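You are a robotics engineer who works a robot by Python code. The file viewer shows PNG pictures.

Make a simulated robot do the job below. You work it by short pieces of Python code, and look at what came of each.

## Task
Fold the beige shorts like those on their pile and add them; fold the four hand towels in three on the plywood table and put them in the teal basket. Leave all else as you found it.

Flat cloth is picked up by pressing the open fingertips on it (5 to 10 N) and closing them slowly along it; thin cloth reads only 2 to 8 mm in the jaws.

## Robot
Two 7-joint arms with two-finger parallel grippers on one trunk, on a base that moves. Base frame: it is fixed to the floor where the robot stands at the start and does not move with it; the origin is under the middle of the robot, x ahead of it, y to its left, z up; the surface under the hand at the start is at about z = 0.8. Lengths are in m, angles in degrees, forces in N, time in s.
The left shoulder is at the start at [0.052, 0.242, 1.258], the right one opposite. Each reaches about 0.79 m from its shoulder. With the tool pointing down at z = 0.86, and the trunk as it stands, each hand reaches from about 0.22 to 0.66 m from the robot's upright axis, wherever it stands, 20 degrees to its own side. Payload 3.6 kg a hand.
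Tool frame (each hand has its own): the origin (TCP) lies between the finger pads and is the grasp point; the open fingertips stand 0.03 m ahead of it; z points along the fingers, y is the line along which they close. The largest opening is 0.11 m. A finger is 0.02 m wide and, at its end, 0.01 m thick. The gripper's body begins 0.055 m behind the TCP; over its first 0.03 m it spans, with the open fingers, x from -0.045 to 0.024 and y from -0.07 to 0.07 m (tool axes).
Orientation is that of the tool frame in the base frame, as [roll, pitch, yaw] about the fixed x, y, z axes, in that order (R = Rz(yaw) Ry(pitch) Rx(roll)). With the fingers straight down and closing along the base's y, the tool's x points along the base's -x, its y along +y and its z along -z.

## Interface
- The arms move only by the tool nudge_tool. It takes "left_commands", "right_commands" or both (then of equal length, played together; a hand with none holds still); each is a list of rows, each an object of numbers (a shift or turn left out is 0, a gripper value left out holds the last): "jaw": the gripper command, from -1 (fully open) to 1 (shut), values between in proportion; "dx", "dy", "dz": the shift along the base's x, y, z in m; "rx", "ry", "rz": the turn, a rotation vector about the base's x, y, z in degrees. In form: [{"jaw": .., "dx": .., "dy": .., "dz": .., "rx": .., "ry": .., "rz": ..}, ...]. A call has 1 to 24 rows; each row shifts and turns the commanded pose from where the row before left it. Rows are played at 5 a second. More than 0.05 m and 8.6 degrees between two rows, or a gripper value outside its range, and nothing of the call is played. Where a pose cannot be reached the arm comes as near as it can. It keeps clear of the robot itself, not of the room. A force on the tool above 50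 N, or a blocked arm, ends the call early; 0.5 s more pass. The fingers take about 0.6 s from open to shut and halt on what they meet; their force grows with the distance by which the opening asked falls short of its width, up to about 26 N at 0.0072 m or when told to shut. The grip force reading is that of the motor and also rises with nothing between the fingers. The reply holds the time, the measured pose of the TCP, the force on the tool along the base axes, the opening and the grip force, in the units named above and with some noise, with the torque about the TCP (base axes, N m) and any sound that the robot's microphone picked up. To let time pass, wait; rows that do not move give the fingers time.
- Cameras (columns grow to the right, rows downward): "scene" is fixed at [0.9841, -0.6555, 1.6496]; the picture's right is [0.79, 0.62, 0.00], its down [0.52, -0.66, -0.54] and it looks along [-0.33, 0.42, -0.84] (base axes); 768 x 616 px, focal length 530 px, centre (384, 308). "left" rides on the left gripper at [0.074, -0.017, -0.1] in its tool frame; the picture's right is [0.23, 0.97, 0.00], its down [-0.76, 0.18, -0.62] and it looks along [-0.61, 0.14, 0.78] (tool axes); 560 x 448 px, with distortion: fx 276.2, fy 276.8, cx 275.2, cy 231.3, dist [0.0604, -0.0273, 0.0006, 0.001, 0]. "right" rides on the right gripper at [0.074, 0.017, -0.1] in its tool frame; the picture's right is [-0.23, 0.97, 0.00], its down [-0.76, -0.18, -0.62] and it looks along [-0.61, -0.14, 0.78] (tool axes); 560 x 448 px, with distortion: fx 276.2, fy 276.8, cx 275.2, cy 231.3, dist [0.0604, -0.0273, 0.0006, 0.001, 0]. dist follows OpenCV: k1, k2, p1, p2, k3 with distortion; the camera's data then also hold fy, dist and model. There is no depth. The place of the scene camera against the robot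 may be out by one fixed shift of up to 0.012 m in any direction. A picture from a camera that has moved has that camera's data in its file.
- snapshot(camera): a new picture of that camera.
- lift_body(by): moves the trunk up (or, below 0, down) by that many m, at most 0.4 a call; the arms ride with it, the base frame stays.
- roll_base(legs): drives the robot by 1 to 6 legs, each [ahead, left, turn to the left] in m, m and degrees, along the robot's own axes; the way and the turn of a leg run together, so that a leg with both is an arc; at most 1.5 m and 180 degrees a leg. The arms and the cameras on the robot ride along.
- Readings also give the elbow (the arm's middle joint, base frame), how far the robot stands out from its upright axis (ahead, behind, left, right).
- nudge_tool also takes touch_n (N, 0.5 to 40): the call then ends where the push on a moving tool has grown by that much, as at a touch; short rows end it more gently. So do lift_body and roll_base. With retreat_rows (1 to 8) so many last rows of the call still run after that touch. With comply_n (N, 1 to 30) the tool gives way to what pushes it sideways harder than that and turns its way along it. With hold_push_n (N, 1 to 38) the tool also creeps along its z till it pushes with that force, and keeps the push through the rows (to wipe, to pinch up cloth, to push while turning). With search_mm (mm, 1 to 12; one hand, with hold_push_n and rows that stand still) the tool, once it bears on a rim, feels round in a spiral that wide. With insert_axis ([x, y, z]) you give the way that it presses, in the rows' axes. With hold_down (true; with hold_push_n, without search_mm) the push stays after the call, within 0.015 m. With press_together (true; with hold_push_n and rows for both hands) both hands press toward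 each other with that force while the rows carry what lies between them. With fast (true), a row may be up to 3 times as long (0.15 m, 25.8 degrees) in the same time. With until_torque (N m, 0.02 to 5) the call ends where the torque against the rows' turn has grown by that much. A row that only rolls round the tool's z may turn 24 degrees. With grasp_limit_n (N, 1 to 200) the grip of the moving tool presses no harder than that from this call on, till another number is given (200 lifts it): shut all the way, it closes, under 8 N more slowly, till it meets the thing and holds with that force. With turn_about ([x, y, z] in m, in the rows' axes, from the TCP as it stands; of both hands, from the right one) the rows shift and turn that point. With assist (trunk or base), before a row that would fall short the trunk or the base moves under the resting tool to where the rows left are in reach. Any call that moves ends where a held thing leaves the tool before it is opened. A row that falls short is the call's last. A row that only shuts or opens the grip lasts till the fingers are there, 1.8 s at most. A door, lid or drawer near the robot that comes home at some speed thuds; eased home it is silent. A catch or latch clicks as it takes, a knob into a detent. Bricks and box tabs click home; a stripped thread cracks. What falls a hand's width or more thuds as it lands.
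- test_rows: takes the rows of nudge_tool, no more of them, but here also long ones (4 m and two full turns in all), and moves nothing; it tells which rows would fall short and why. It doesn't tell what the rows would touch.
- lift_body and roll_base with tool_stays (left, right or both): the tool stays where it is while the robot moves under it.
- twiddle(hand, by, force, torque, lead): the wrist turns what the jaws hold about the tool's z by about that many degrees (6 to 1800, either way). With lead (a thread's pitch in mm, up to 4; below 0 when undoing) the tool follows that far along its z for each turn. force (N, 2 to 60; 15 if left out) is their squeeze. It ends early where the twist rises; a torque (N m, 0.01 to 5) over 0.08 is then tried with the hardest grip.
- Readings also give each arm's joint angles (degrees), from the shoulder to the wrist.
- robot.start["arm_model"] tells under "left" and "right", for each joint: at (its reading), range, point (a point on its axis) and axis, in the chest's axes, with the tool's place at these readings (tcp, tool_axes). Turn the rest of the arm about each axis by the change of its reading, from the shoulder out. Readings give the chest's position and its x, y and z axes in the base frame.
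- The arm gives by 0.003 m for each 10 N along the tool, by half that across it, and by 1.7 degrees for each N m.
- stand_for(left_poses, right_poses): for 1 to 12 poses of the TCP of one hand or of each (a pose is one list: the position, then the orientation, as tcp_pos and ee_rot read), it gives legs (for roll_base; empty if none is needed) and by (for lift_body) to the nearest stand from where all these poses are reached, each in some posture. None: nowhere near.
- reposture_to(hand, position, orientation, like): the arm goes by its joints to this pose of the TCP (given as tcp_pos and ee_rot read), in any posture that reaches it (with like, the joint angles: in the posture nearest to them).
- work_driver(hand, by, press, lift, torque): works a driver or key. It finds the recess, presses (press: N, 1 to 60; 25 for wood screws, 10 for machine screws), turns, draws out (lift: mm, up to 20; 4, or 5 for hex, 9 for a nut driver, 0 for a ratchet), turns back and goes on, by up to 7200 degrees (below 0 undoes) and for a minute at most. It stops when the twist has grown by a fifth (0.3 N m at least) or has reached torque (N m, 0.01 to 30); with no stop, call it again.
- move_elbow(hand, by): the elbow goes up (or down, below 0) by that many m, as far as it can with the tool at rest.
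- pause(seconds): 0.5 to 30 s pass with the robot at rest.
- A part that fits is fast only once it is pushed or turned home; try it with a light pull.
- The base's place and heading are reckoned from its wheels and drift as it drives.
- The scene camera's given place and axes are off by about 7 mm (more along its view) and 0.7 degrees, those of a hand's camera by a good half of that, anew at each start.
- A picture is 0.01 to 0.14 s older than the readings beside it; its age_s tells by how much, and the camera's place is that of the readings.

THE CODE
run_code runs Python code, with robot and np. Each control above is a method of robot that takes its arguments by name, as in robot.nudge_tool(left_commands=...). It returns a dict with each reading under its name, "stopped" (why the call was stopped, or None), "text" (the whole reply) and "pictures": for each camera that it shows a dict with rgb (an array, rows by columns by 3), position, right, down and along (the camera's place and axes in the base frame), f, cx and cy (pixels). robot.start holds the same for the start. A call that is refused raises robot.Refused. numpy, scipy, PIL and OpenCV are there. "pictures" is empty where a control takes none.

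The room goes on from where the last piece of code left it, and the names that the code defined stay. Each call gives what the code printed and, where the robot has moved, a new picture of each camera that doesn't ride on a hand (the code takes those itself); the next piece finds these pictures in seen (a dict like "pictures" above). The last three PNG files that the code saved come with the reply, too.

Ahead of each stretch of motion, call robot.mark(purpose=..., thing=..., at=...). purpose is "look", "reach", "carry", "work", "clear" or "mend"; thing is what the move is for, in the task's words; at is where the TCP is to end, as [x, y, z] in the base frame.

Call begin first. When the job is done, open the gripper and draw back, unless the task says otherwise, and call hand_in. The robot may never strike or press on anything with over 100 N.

Request:
begin()

```text
The code runs in /workdir/runs/start0.
time: 0.0
left_tcp_pos: [0.3747, 0.1691, 1.0074]
left_ee_rot: [179.6, 0.0, -179.9]
left_force: [0.0, 0.0, 0.0]
left_ft_torque: [0.0, 0.0, 0.0]
left_width: 0.11
left_grasp_force: 0.0
left_joint angles: [70.0, 44.0, -73.2, 123.7, 117.0, -123.1, 118.7]
left_elbow: [0.2769, 0.4379, 1.1622]
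right_tcp_pos: [0.3857, -0.1479, 1.0048]
right_ee_rot: [-179.8, 0.1, 179.8]
right_force: [0.0, 0.0, 0.0]
right_ft_torque: [0.0, 0.0, 0.0]
right_width: 0.11
right_grasp_force: 0.1
right_joint angles: [96.2, 40.0, -103.4, 120.0, -124.3, 94.2, -127.5]
right_elbow: [0.3102, -0.4199, 1.2549]
trunk travel left (down, up): [-0.373, 0.391]
robot x, y, heading: [0.0016, 0.0011, -0.1]
stands out: [0.44, 0.28, 0.5, 0.49]
chest position: [0.0331, -0.0001, 1.2591]
chest axes: [[0.9959, 0.0, -0.0908], [0.0, 1.0, 0.0], [0.0908, 0.0, 0.9959]]
at 0 s; pictures: scene
```

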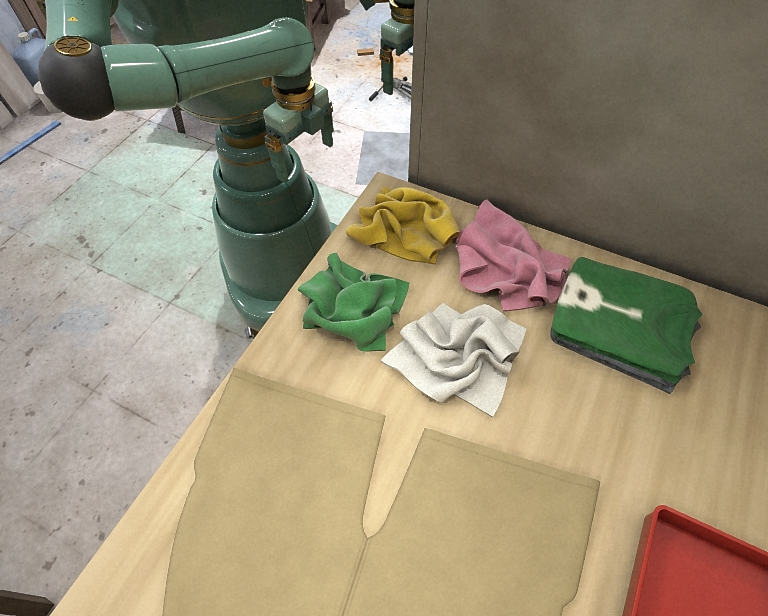

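```python
from PIL import Image
import cv2, json
print(robot.start.keys())
def save(p,name,scale=1):
    im=Image.fromarray(p['rgb'])
    if scale!=1: im=im.resize((int(im.width*scale),int(im.height*scale)),Image.LANCZOS)
    im.save(name)
P={}
for c in ['scene','left','right']:
    r=robot.snapshot(camera=c)
    P[c]=r['pictures'][c]
    print({k:v for k,v in P[c].items() if k!='rgb'})
    save(P[c],c+'.png',2)
print(r['text'])
print(robot.start['arm_model'])
```

```text
dict_keys(['stopped', 'text', 'time', 'left_tcp_pos', 'left_ee_rot', 'left_force', 'left_ft_torque', 'left_width', 'left_grasp_force', 'left_joint angles', 'left_elbow', 'right_tcp_pos', 'right_ee_rot', 'right_force', 'right_ft_torque', 'right_width', 'right_grasp_force', 'right_joint angles', 'right_elbow', 'trunk travel left (down, up)', 'robot x, y, heading', 'stands out', 'chest position', 'chest axes', 'pictures', 'arm_model'])
{'position': array([ 0.9841, -0.6555,  1.6496]), 'right': array([0.7856, 0.6187, 0.    ]), 'down': array([ 0.5219, -0.6628, -0.5369]), 'along': array([-0.3322,  0.4218, -0.8436]), 'f': 529.6, 'cx': 384.0, 'cy': 308.0, 'age_s': 0.058}
{'position': array([0.3008, 0.1519, 1.1076]), 'right': array([-0.2294,  0.9733,  0.0081]), 'down': array([0.7619, 0.1743, 0.6238]), 'along': array([ 0.6057,  0.1492, -0.7816]), 'f': 276.2, 'cx': 275.2, 'cy': 231.3, 'fy': 276.8, 'dist': array([ 0.0604, -0.0273,  0.0006,  0.001 ,  0.    ]), 'model': 'radial', 'age_s': 0.04}
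{'position': array([ 0.312 , -0.1316,  1.1052]), 'right': array([ 0.2309,  0.973 , -0.0017]), 'down': array([ 0.7596, -0.1792,  0.6252]), 'along': array([ 0.608 , -0.1457, -0.7805]), 'f': 276.2, 'cx': 275.2, 'cy': 231.3, 'fy': 276.8, 'dist': array([ 0.0604, -0.0273,  0.0006,  0.001 ,  0.    ]), 'model': 'radial', 'age_s': 0.053}
taken
{'left': {'at': [70.04, 43.96, -73.17, 123.67, 117.0, -123.07, 118.66], 'range': [[-66.0, 170.0], [-23.0, 147.0], [-147.0, 147.0], [2.0, 144.0], [-164.0, 164.0], [-164.0, 164.0], [-172.0, 172.0]], 'point': [[0.0194, 0.1737, 0.0002], [0.0194, 0.2417, 0.0002], [0.0827, 0.3067, -0.0227], [0.2516, 0.4382, -0.075], [0.3006, 0.3556, -0.0642], [0.345, 0.1679, -0.0301], [0.35, 0.1683, -0.0849]], 'axis': [[0.0, -1.0, 0.0], [0.341, 0.0, 0.9401], [-0.6767, -0.6942, 0.2454], [-0.1375, -0.2084, -0.9683], [-0.2268, 0.9583, -0.174], [-0.8033, 0.4102, 0.4317], [-0.0908, -0.0066, 0.9959]], 'slides': [False, False, False, False, False, False, False], 'tcp': [0.3623, 0.1692, -0.2193], 'tool_axes': [[-0.9959, -0.0023, -0.0908], [-0.0029, 1.0, 0.0064], [0.0908, 0.0066, -0.9959]]}, 'right': {'at': [96.19, 39.96, -103.42, 120.01, -124.3, 94.21, -127.51], 'range': [[-66.0, 170.0], [-23.0, 147.0], [-147.0, 147.0], [2.0, 144.0], [-164.0, 164.0], [-164.0, 164.0], [-172.0, 172.0]], 'point': [[0.0194, -0.1737, 0.0002], [0.0194, -0.2417, 0.0002], [0.0907, -0.3018, 0.008], [0.276, -0.4204, 0.0214], [0.3211, -0.3366, 0.0042], [0.356, -0.1473, -0.0316], [0.3612, -0.1475, -0.0863]], 'axis': [[0.0, -1.0, 0.0], [0.1083, 0.0, -0.9941], [0.762, -0.6423, 0.083], [0.0429, 0.1779, 0.9831], [0.1785, 0.9668, -0.1828], [-0.6349, 0.5279, -0.5642], [0.0938, -0.0036, -0.9956]], 'slides': [False, False, False, False, False, False, False], 'tcp': [0.3738, -0.148, -0.2207], 'tool_axes': [[-0.9956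, 0.0036, -0.0939], [0.004, 1.0, -0.0033], [0.0938, -0.0036, -0.9956]]}}
at 0 s; pictures: scene.png, left.png, right.png
```

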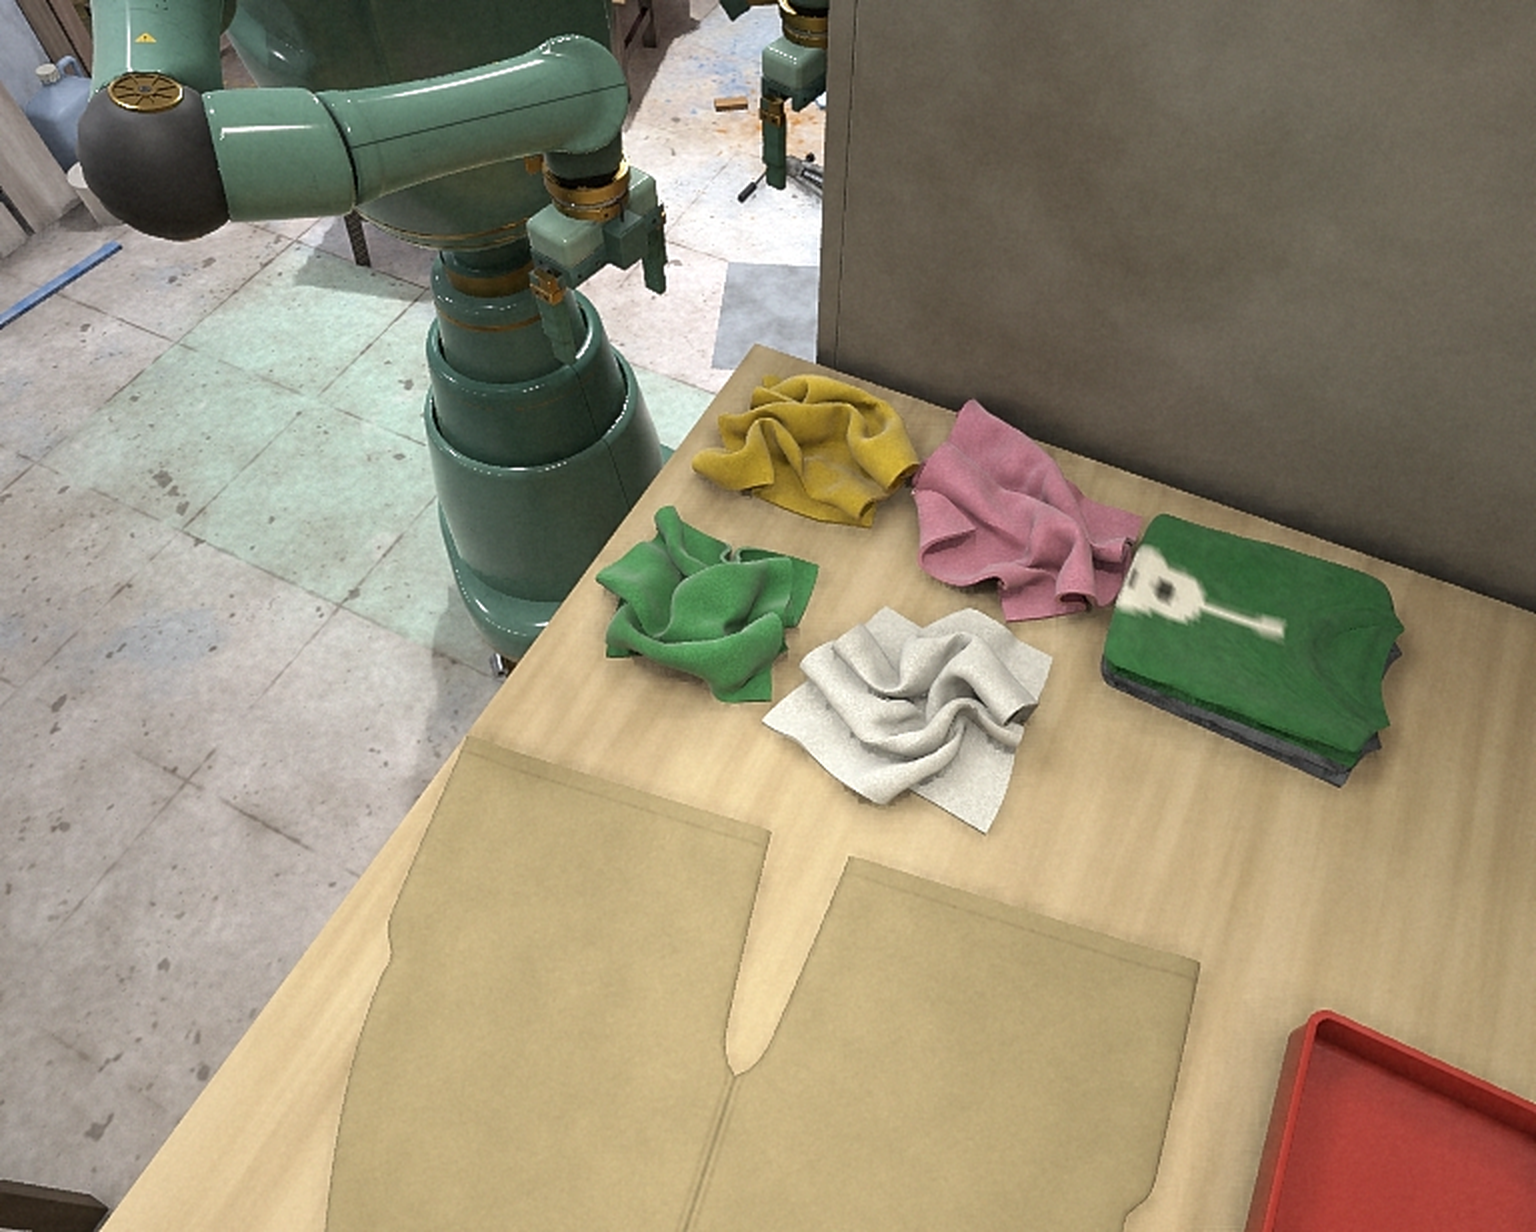

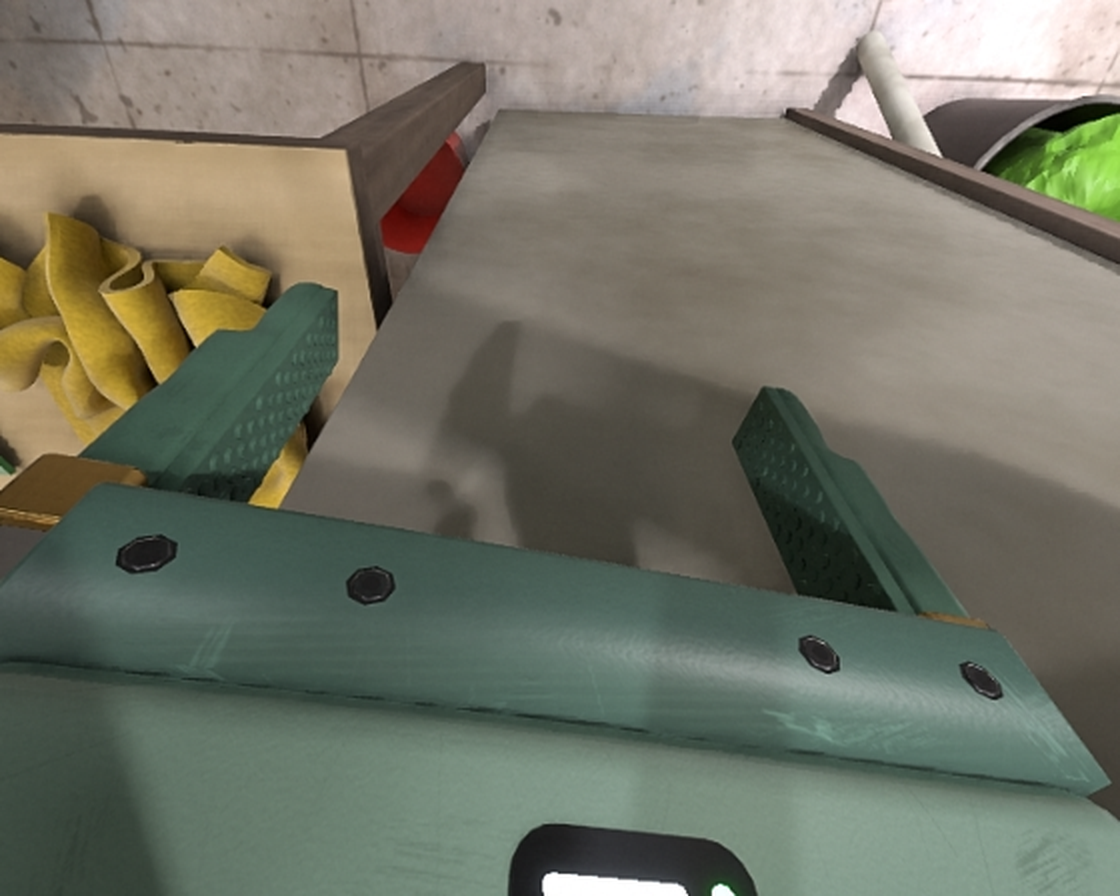

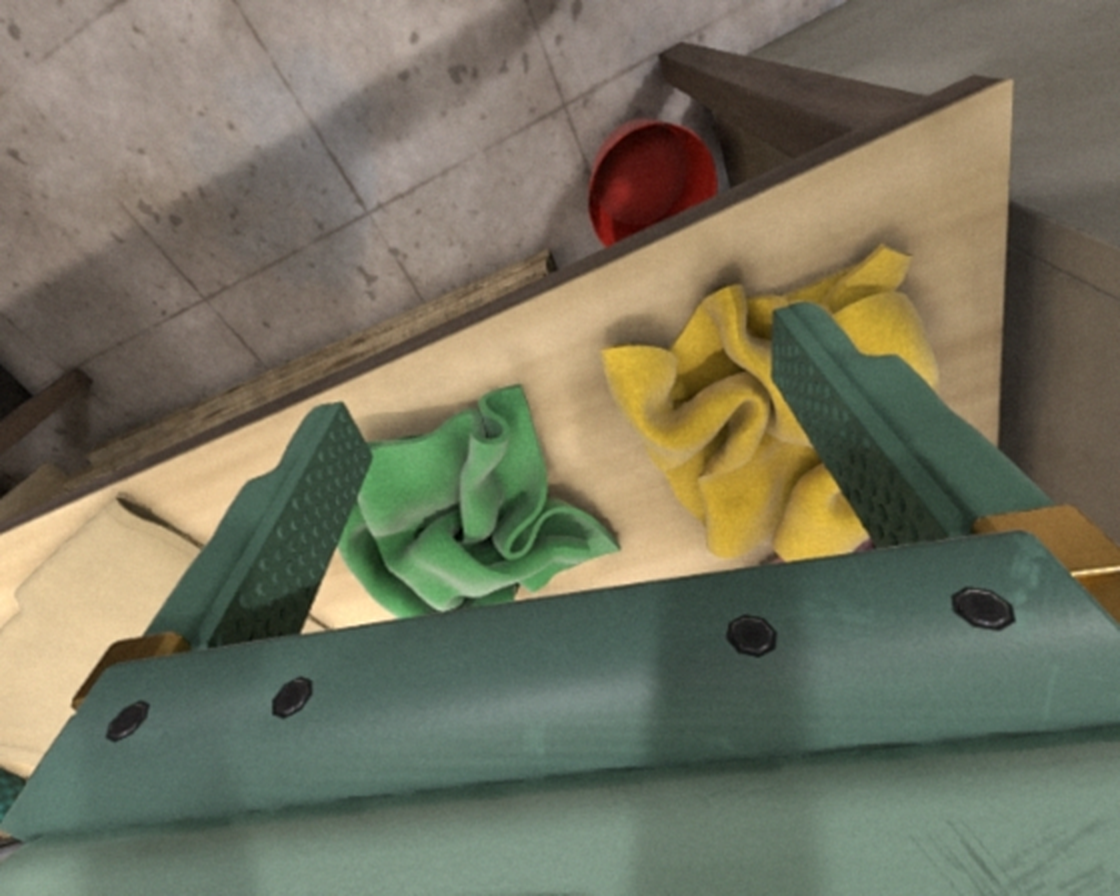

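```python
def proj(p,X):
    X=np.asarray(X,float); d=X-p['position']
    x=d@p['right']; y=d@p['down']; z=d@p['along']
    z=np.where(z<1e-3,np.nan,z)
    a=x/z;b=y/z
    if 'dist' in p:
        k1,k2,p1,p2,k3=p['dist']; r2=a*a+b*b
        r2c=np.where(r2>2.2,np.nan,r2)
        s=1+k1*r2c+k2*r2c**2+k3*r2c**3
        a,b=a*s+2*p1*a*b+p2*(r2+2*a*a), b*s+p1*(r2+2*b*b)+2*p2*a*b
    return np.stack([p['cx']+p['f']*a,p['cy']+p.get('fy',p['f'])*b],-1)
def ray(p,u,v):
    if 'dist' in p:
        K=np.array([[p['f'],0,p['cx']],[0,p['fy'],p['cy']],[0,0,1]])
        a,b=cv2.undistortPoints(np.array([[[u,v]]],float),K,np.array(p['dist']))[0,0]
    else:
        a=(u-p['cx'])/p['f'];b=(v-p['cy'])/p['f']
    d=a*p['right']+b*p['down']+p['along']
    return d/np.linalg.norm(d)
def hit(p,u,v,z=0.8):
    d=ray(p,u,v); t=(z-p['position'][2])/d[2]
    return p['position']+t*d
def tri(obs):
    A=np.zeros((3,3));b=np.zeros(3)
    for p,u,v in obs:
        d=ray(p,u,v);M=np.eye(3)-np.outer(d,d);A+=M;b+=M@p['position']
    X=np.linalg.solve(A,b)
    return X,[np.round(proj(p,X)-[u,v],1) for p,u,v in obs]
def top(p,x0,x1,y0,y1,z=0.8,res=0.001,grid=0.1,name=None):
    # picture up = +x, left = +y
    xs=np.arange(x1,x0,-res); ys=np.arange(y1,y0,-res)
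    X,Y=np.meshgrid(xs,ys,indexing='ij')
    uv=np.nan_to_num(proj(p,np.stack([X,Y,np.full_like(X,z)],-1)),nan=-10).astype(np.float32)
    im=cv2.remap(p['rgb'],uv[...,0],uv[...,1],cv2.INTER_CUBIC)
    im=np.ascontiguousarray(im)
    if grid:
        ov=im.copy()
        for x in np.arange(np.ceil(x0/grid)*grid,x1,grid):
            r=int(round((x1-x)/res)); cv2.line(ov,(0,r),(im.shape[1],r),(0,0,255),1); cv2.putText(im,'%.2f'%x,(2,r-2),0,0.45,(255,0,0),1);cv2.putText(ov,'%.2f'%x,(2,r-2),0,0.45,(255,0,0),1)
        for y in np.arange(np.ceil(y0/grid)*grid,y1,grid):
            c=int(round((y1-y)/res)); cv2.line(ov,(c,0),(c,im.shape[0]),(0,0,255),1); cv2.putText(im,'%.2f'%y,(c+2,12),0,0.45,(255,0,0),1);cv2.putText(ov,'%.2f'%y,(c+2,12),0,0.45,(255,0,0),1)
        im=cv2.addWeighted(im,0.7,ov,0.3,0)
    if name: Image.fromarray(im).save(name)
    return im
top(P['scene'],0.1,1.5,-1.0,0.4,name='t.png')
top(P['right'],0.1,1.0,-1.1,0.2,name='t2.png')
print(tri([(P['scene'],378,172),(P['right'],506,40),(P['left'],174,75)]))
print(tri([(P['scene'],233,368),(P['right'],59,249)]))
```

```text
(array([0.387508  , 0.07024972, 0.77550808]), [array([-2.4, -1.8]), array([-6.9, -1.9]), array([ 5.6, 10.4])])
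(array([ 0.51237167, -0.49837576,  0.79959666]), [array([-3. , -0.3]), array([4.4, 0.8])])
at 0 s; pictures: t.png, t2.png
```

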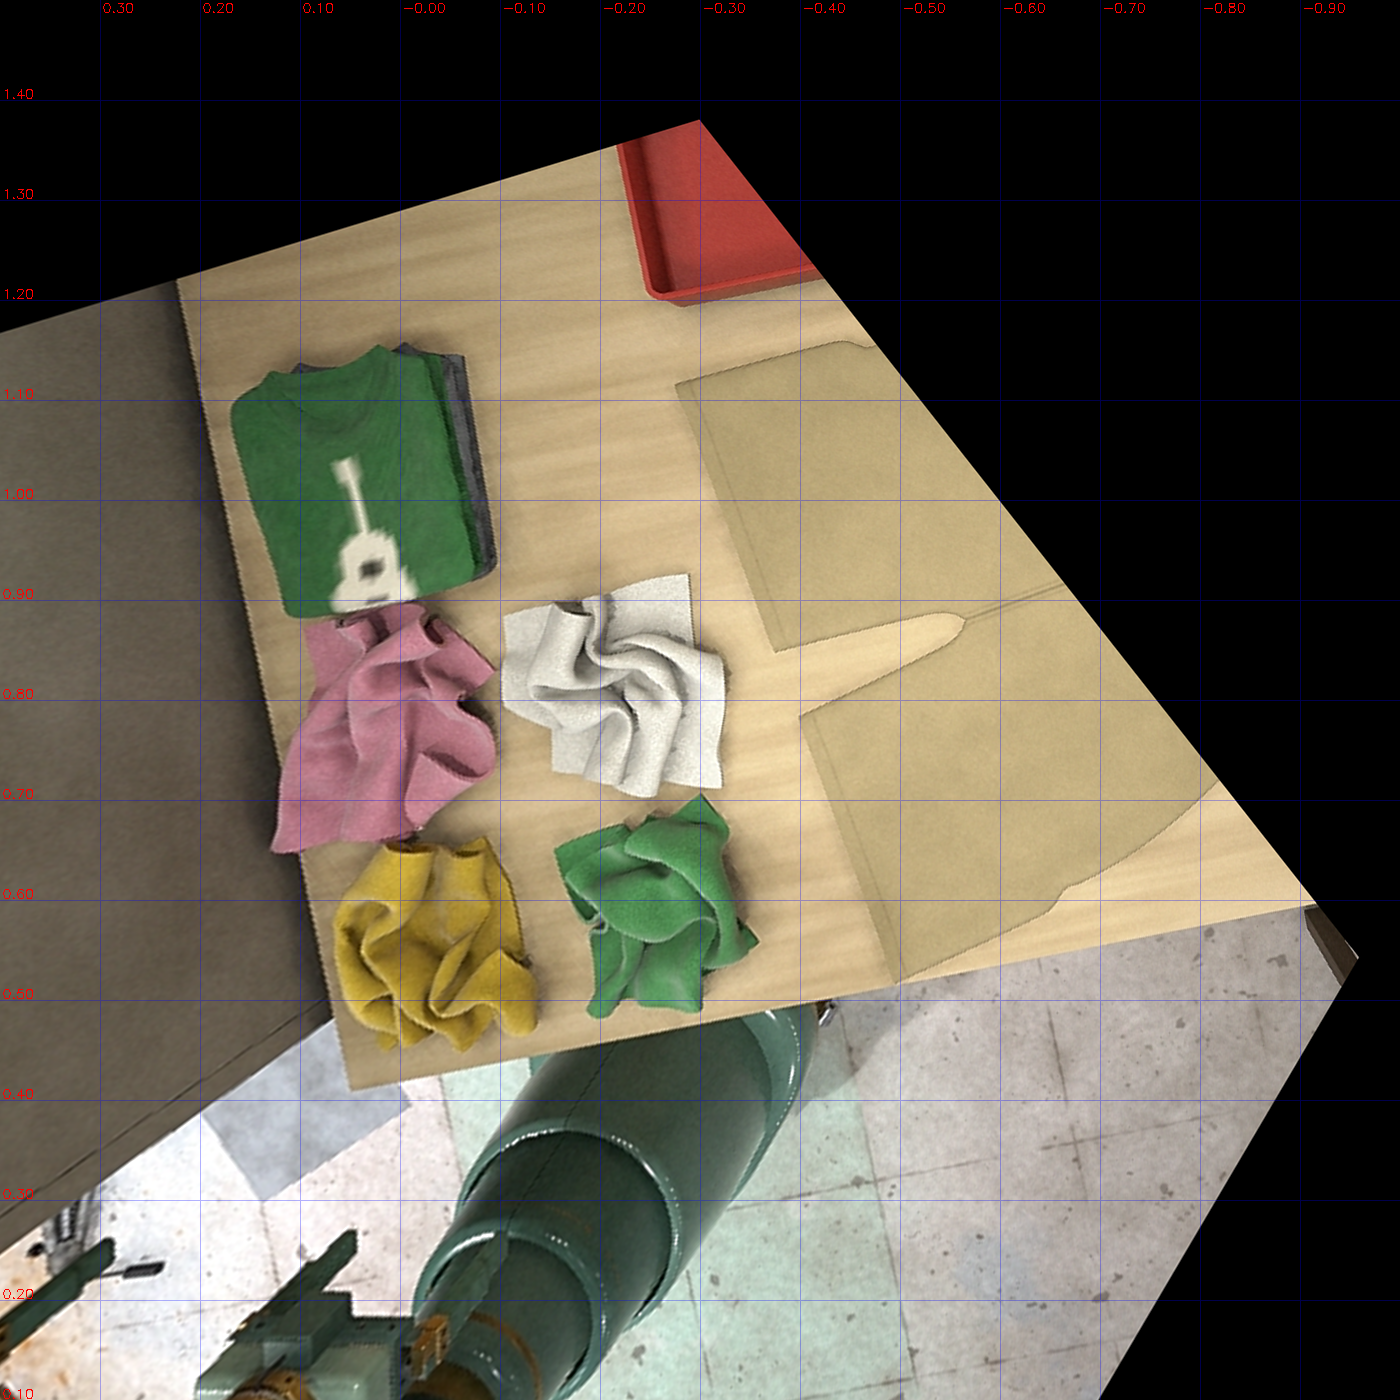

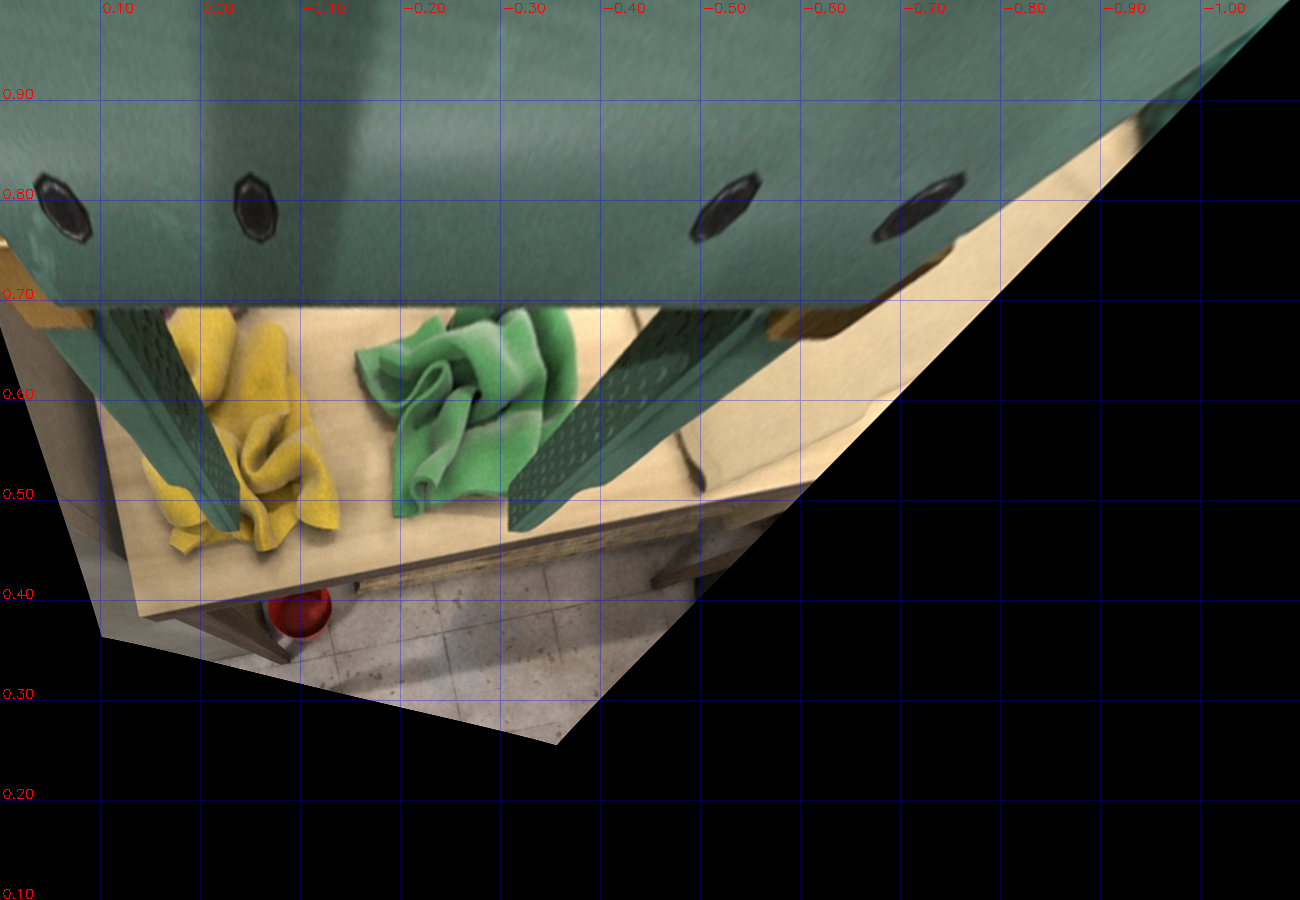

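```python
top(P['scene'],-1.6,1.0,-1.6,1.0,z=0,res=0.002,grid=0.2,name='t.png')
top(P['right'],-0.2,1.6,-2.2,0.6,z=0,res=0.002,grid=0.2,name='t2.png')
for z in [0,0.45,0.8,0.9]:
    print(z,hit(P['scene'],50,603,z),hit(P['scene'],0,590,z))
im=Image.fromarray(P['scene']['rgb']).crop((0,500,160,616)).resize((960,696),Image.LANCZOS); im.save('c.png')
```

```text
0 [ 0.20895245 -1.14285568  0.        ] [ 0.07287448 -1.21009063  0.        ]
0.45 [ 0.42040759 -1.00990827  0.45      ] [ 0.32145079 -1.05880197  0.45      ]
0.8 [ 0.5848727  -0.90650472  0.8       ] [ 0.51478792 -0.941133    0.8       ]
0.9 [ 0.63186273 -0.87696085  0.9       ] [ 0.5700271 -0.9075133  0.9      ]
at 0 s; pictures: t.png, t2.png, c.png
```

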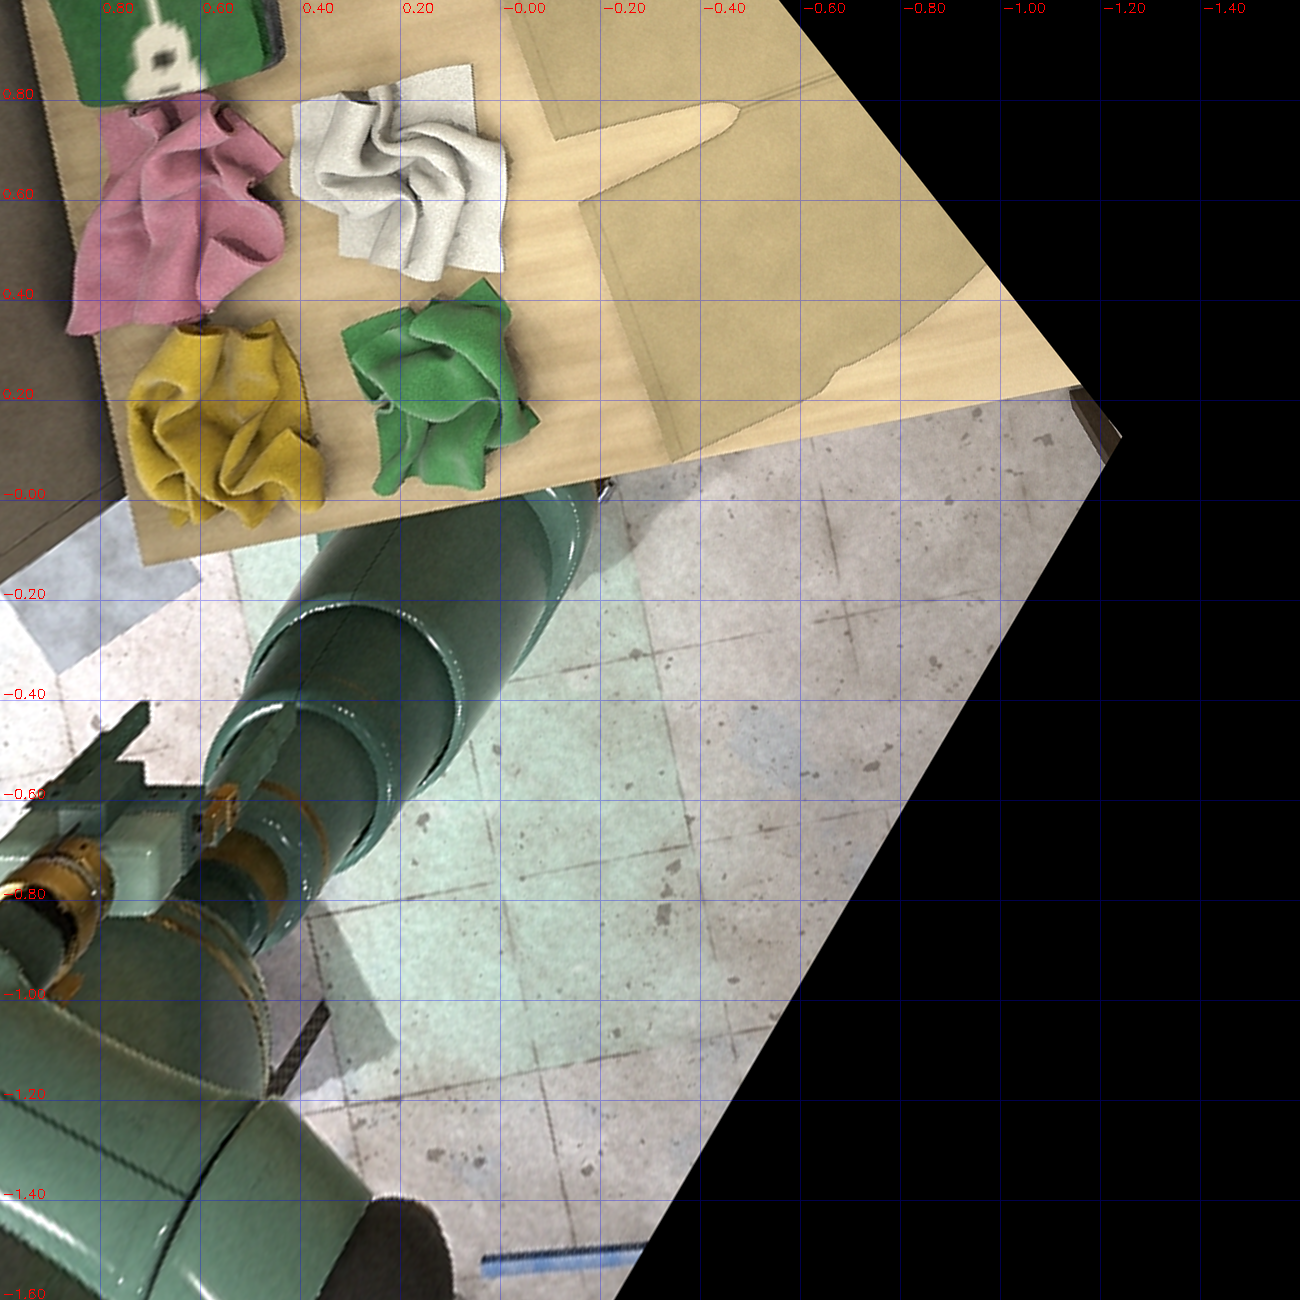

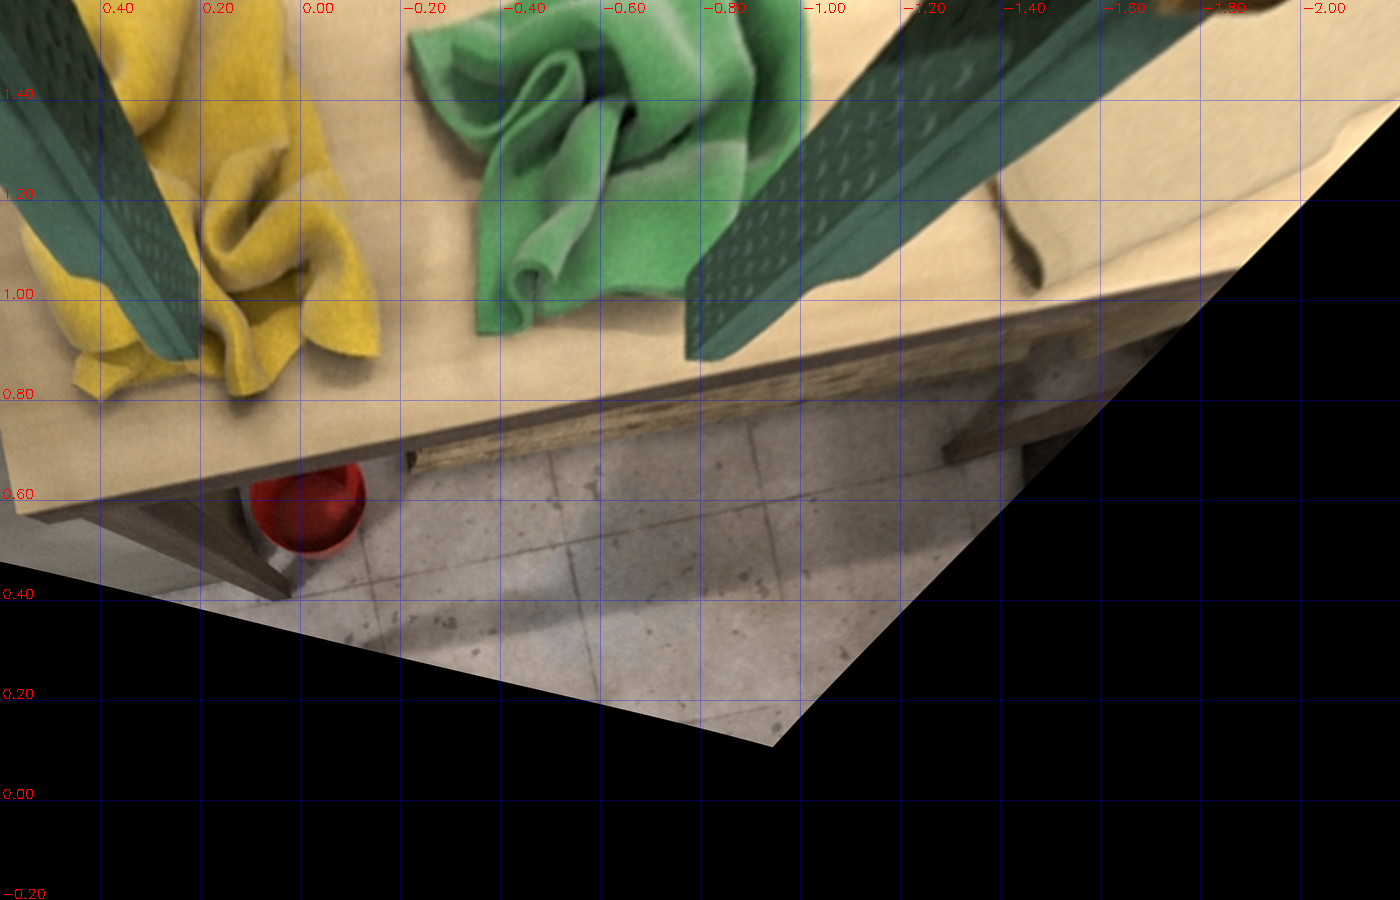

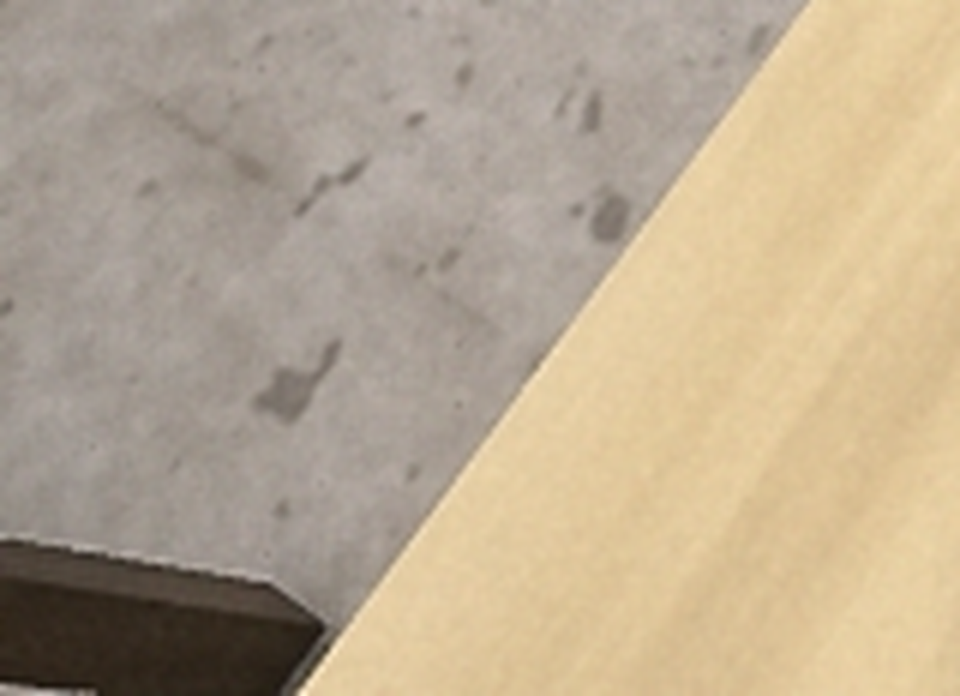

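```python
from scipy.spatial.transform import Rotation as Rot, Slerp
R0=Rot.from_matrix(np.diag([-1.,1,-1]))
def ori(yaw=0,tilt=0,side=0):
    return Rot.from_euler('z',yaw,degrees=True)*Rot.from_euler('y',-tilt,degrees=True)*Rot.from_euler('x',side,degrees=True)*R0
S={'r':robot.start}
def upd(r):
    if 'left_tcp_pos' in r: S['r']=r
    return r
def pos(h): return np.array(S['r'][h+'_tcp_pos'],float)
def rot(h): return Rot.from_euler('xyz',S['r'][h+'_ee_rot'],degrees=True)
def rpy(R): return [float(a) for a in R.as_euler('xyz',degrees=True)]
def brief(r=None):
    r=r or S['r']
    print('t',r.get('time'),'stopped',r.get('stopped'),'base',r.get('robot x, y, heading'),'chest',r.get('chest position'))
    for h in ['left','right']:
        print(' ',h,r[h+'_tcp_pos'],r[h+'_ee_rot'],'F',r[h+'_force'],'w',r[h+'_width'],'g',r[h+'_grasp_force'],'elb',r[h+'_elbow'],'q',r[h+'_joint angles'])
def torows(p0,R_0,Ps,Rs,jaws=None):
    rows=[];p=p0;R=R_0
    for i,(q,Q) in enumerate(zip(Ps,Rs)):
        d=q-p; w=(Q*R.inv()).as_rotvec(degrees=True)
        row=dict(dx=float(d[0]),dy=float(d[1]),dz=float(d[2]),rx=float(w[0]),ry=float(w[1]),rz=float(w[2]))
        if jaws is not None and jaws[i] is not None: row['jaw']=float(jaws[i])
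        rows.append(row);p=q;R=Q
    return rows
def line(h,p1,R1=None,n=None,jaw=None,v=0.04,w=7.5):
    p0=pos(h);Ra=rot(h); R1=R1 if R1 is not None else Ra; p1=np.array(p1,float)
    ang=np.degrees((R1*Ra.inv()).magnitude())
    n=n or int(max(2,np.ceil(np.linalg.norm(p1-p0)/v),np.ceil(ang/w)))
    s=np.arange(1,n+1)/n
    sl=Slerp([0,1],Rot.concatenate([Ra,R1]))
    return torows(p0,Ra,[p0+(p1-p0)*t for t in s],[sl(t) for t in s],[jaw]*n)
def snap(c):
    return robot.snapshot(camera=c)['pictures'][c]
rows=line('right',[0.47,-0.36,1.22],ori(-45,22))
print(robot.test_rows(right_commands=rows)['text'])
```

```text
every row is in reach
at 0 s; pictures: scene
```

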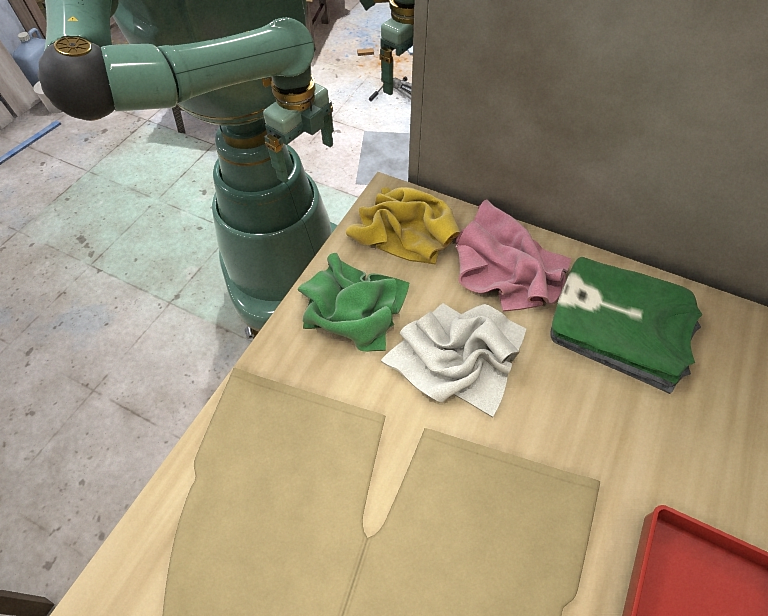

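```python
robot.mark(purpose='look',thing="the shorts' pile and the teal basket",at=[0.47,-0.36,1.22])
r=upd(robot.nudge_tool(right_commands=rows)); brief()
print(r['pictures'].keys())
A1=snap('right'); save(A1,'r.png',2)
top(A1,-0.2,1.8,-1.9,0.1,res=0.0015,name='t.png')
```

```text
t 2.2 stopped None base [0.0016, 0.0011, -0.1] chest [0.0332, 0.0, 1.2591]
  left [0.375, 0.1692, 1.0074] [179.6, -0.1, -179.9] F [0.5, -0.2, 0.2] w 0.11 g 0.0 elb [0.2769, 0.4379, 1.1622] q [70.1, 43.9, -73.2, 123.6, 117.0, -123.1, 118.6]
  right [0.47, -0.36, 1.2208] [179.9, 21.9, 135.2] F [-0.3, 0.1, -0.1] w 0.11 g 0.1 elb [0.2049, -0.499, 1.3502] q [129.1, 60.5, -106.5, 108.6, -133.6, 120.5, -132.3]
dict_keys([])
at 2 s; pictures: scene, r.png, t.png
```

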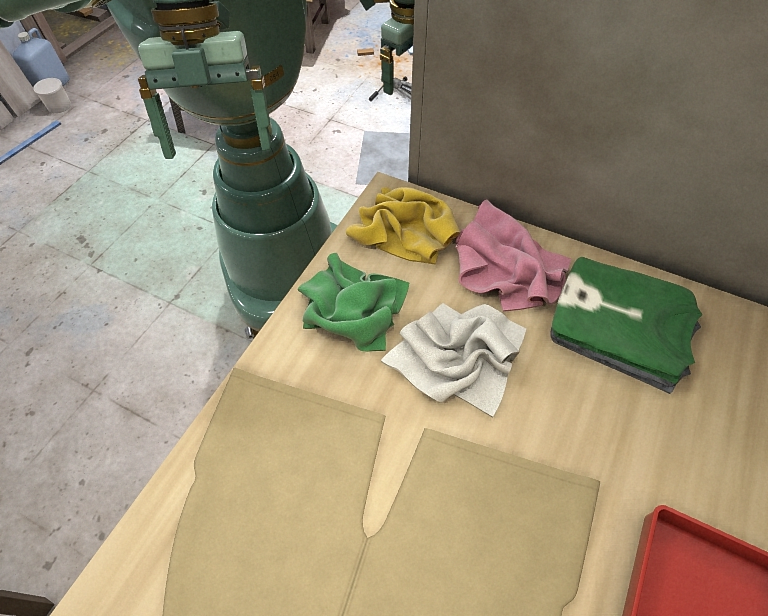

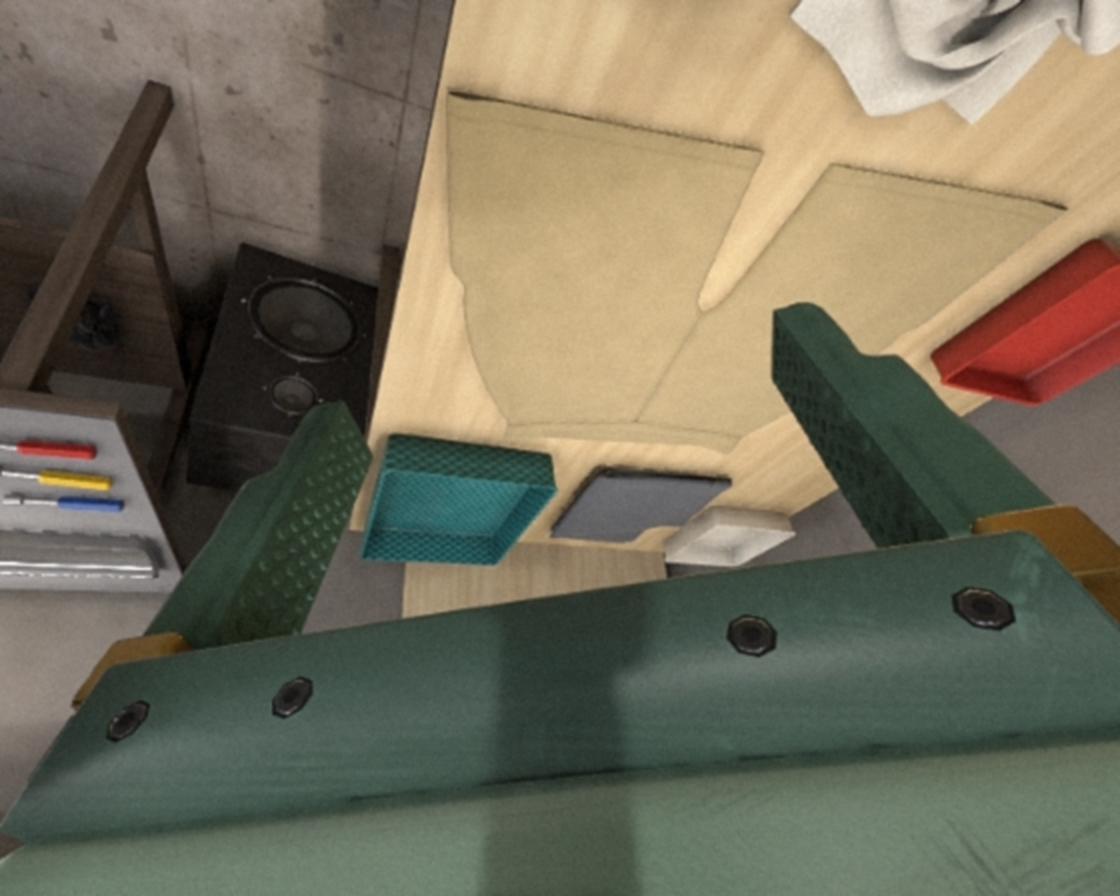

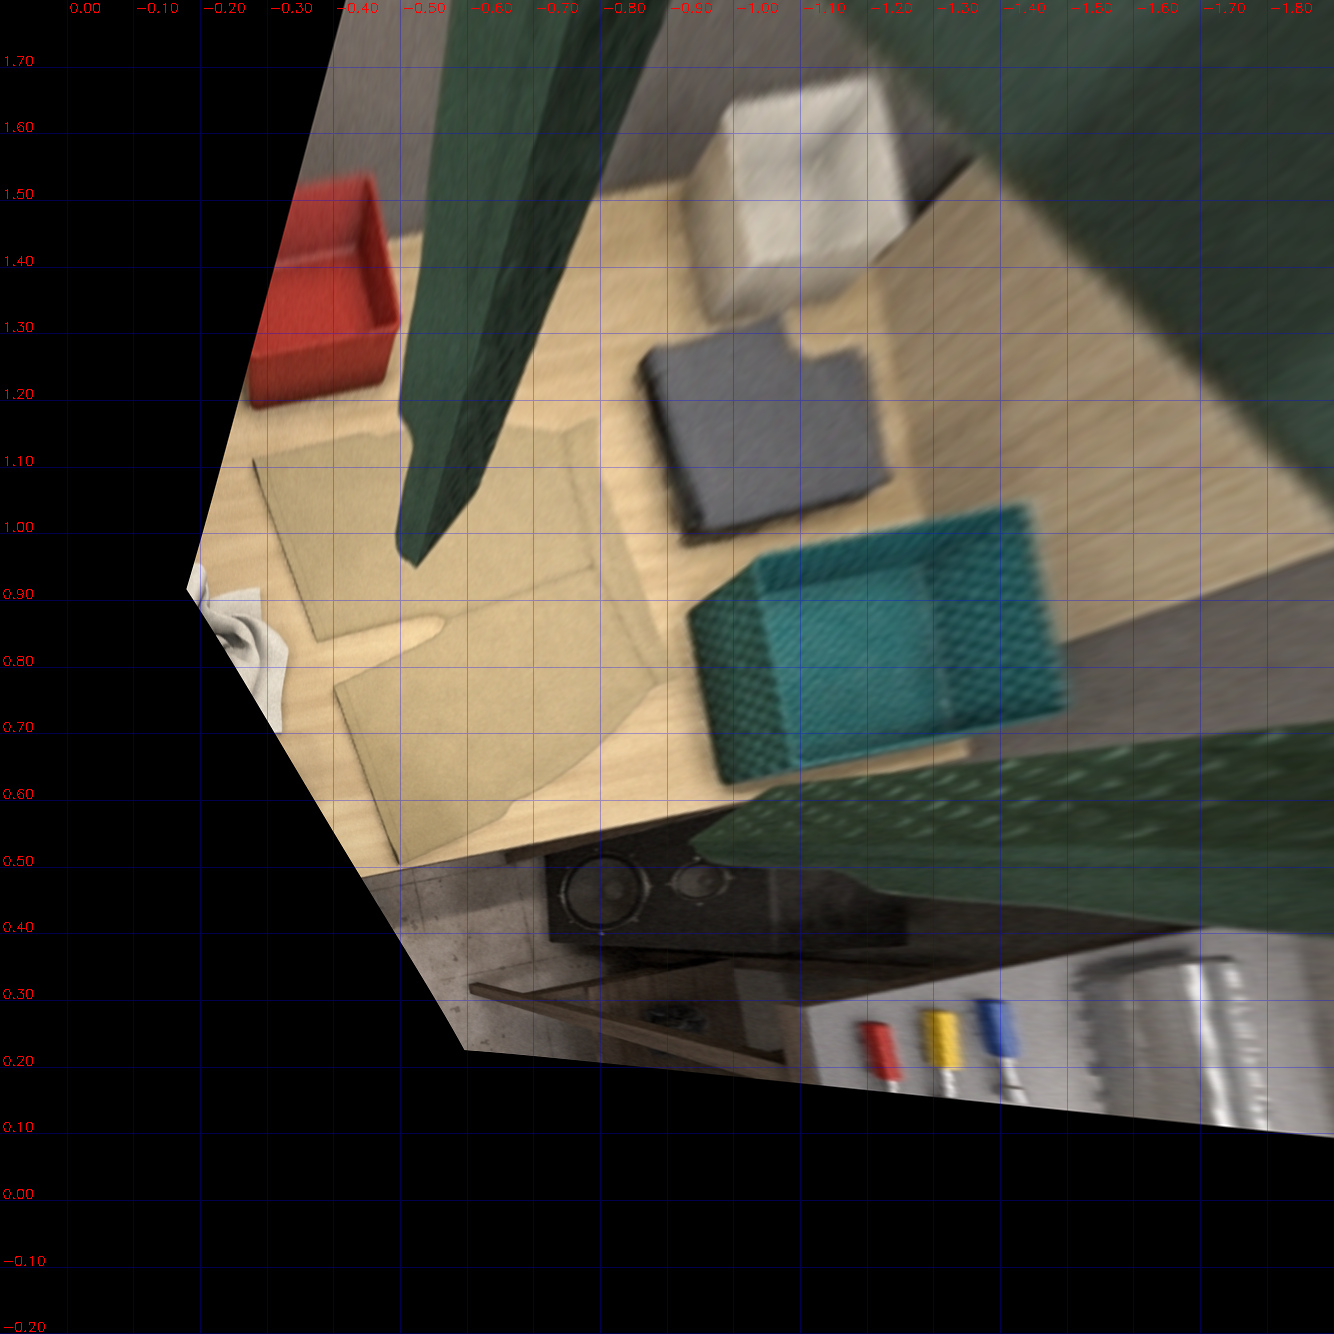

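```python
sc=seen['scene']
im=cv2.resize(sc['rgb'][:360,40:400],None,fx=3,fy=3,interpolation=cv2.INTER_CUBIC)
for z,rr in [(0.1,0.25),(0.3,0.2),(0.5,0.17),(0.65,0.14),(0.8,0.1),(0.9,0.15),(1.0,0.2)]:
    t=np.linspace(0,2*np.pi,80); uv=proj(sc,np.stack([rr*np.cos(t),rr*np.sin(t),z+0*t],-1))
    uv=((uv-[40,0])*3).astype(np.int32); cv2.polylines(im,[uv],True,(255,0,0),1); cv2.putText(im,'%.2f r%.2f'%(z,rr),tuple(int(a) for a in uv[0]),0,0.5,(255,255,0),1)
Image.fromarray(im).save('c.png')
# table edge
print([hit(sc,u,v).round(3) for u,v in [(378,172),(233,368),(52,616),(768,305)]])
print([hit(A1,u/2,v/2).round(3) for u,v in [(455,0),(400,290),(350,528),(836,488)]])
print('bench leg',hit(A1,160/2,82/2,0), hit(A1,172/2,90/2,0))
for z in [0.7,0.8,0.9]: print(z,hit(A1,120/2,403/2,z),hit(A1,0,390/2,z),hit(A1,182/2,575/2,z))
TH=11.2
ea=np.array([np.cos(np.radians(TH)),np.sin(np.radians(TH)),0]);eb=np.array([-ea[1],ea[0],0]);O=np.array([0.40,0.055,0])
def W(a,b,z=0.8): return O+a*ea+b*eb+np.array([0,0,z])
def T(p): d=np.array(p)-O; return np.array([d@ea,d@eb,p[2]])
for a in [0.3,0.45,0.55,0.63]:
  for tilt in [0,25,45]:
    res=robot.stand_for(left_poses=[list(W(a,-0.5,0.83))+rpy(ori(TH,tilt))],right_poses=[list(W(a,-0.9,0.83))+rpy(ori(TH,tilt))])
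    print(a,tilt,res['text'])
im=Image.fromarray(A1['rgb']).crop((260,215,410,295)).resize((1200,640),Image.LANCZOS); im.save('c2.png')
```

```text
[array([0.412, 0.049, 0.8  ]), array([ 0.517, -0.496,  0.8  ]), array([ 0.601, -0.914,  0.8  ]), array([1.221, 0.228, 0.8  ])]
[array([ 0.485, -0.441,  0.8  ]), array([ 0.54 , -0.708,  0.8  ]), array([ 0.668, -1.347,  0.8  ]), array([ 1.503, -0.793,  0.8  ])]
bench leg [ 0.17219629 -1.14140597  0.        ] [ 0.1926111  -1.14627658  0.        ]
0.7 [ 0.27283408 -1.2246418   0.7       ] [ 0.13045089 -1.25972633  0.7       ] [ 0.41235424 -2.01474444  0.7       ]
0.8 [ 0.29570977 -1.06270799  0.8       ] [ 0.17760334 -1.0918105   0.8       ] [ 0.41144133 -1.71809577  0.8       ]
0.9 [ 0.31858546 -0.90077418  0.9       ] [ 0.22475579 -0.92389467  0.9       ] [ 0.41052841 -1.4214471   0.9       ]
0.3 0 legs: [[0.375, -0.45, 0.0]]
by: -0.1
0.3 25 legs: [[0.3, -0.375, 0.0]]
by: -0.1
0.3 45 legs: [[0.225, -0.3, 0.0]]
by: -0.2
0.45 0 legs: [[0.45, -0.75, 0.0], [0.0, 0.0, 15.0]]
by: -0.1
0.45 25 legs: [[0.375, -0.45, 0.0]]
by: -0.1
0.45 45 legs: [[0.375, -0.45, 0.0]]
by: -0.1
0.55 0 legs: None
by: None
0.55 25 legs: [[0.45, -0.75, 0.0], [0.0, 0.0, 15.0]]
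by: -0.1
0.55 45 legs: [[0.45, -0.75, 0.0], [0.0, 0.0, 15.0]]
by: -0.1
0.63 0 legs: None
by: None
0.63 25 legs: None
by: None
0.63 45 legs: None
by: None
at 2 s; pictures: scene, c.png, c2.png
```

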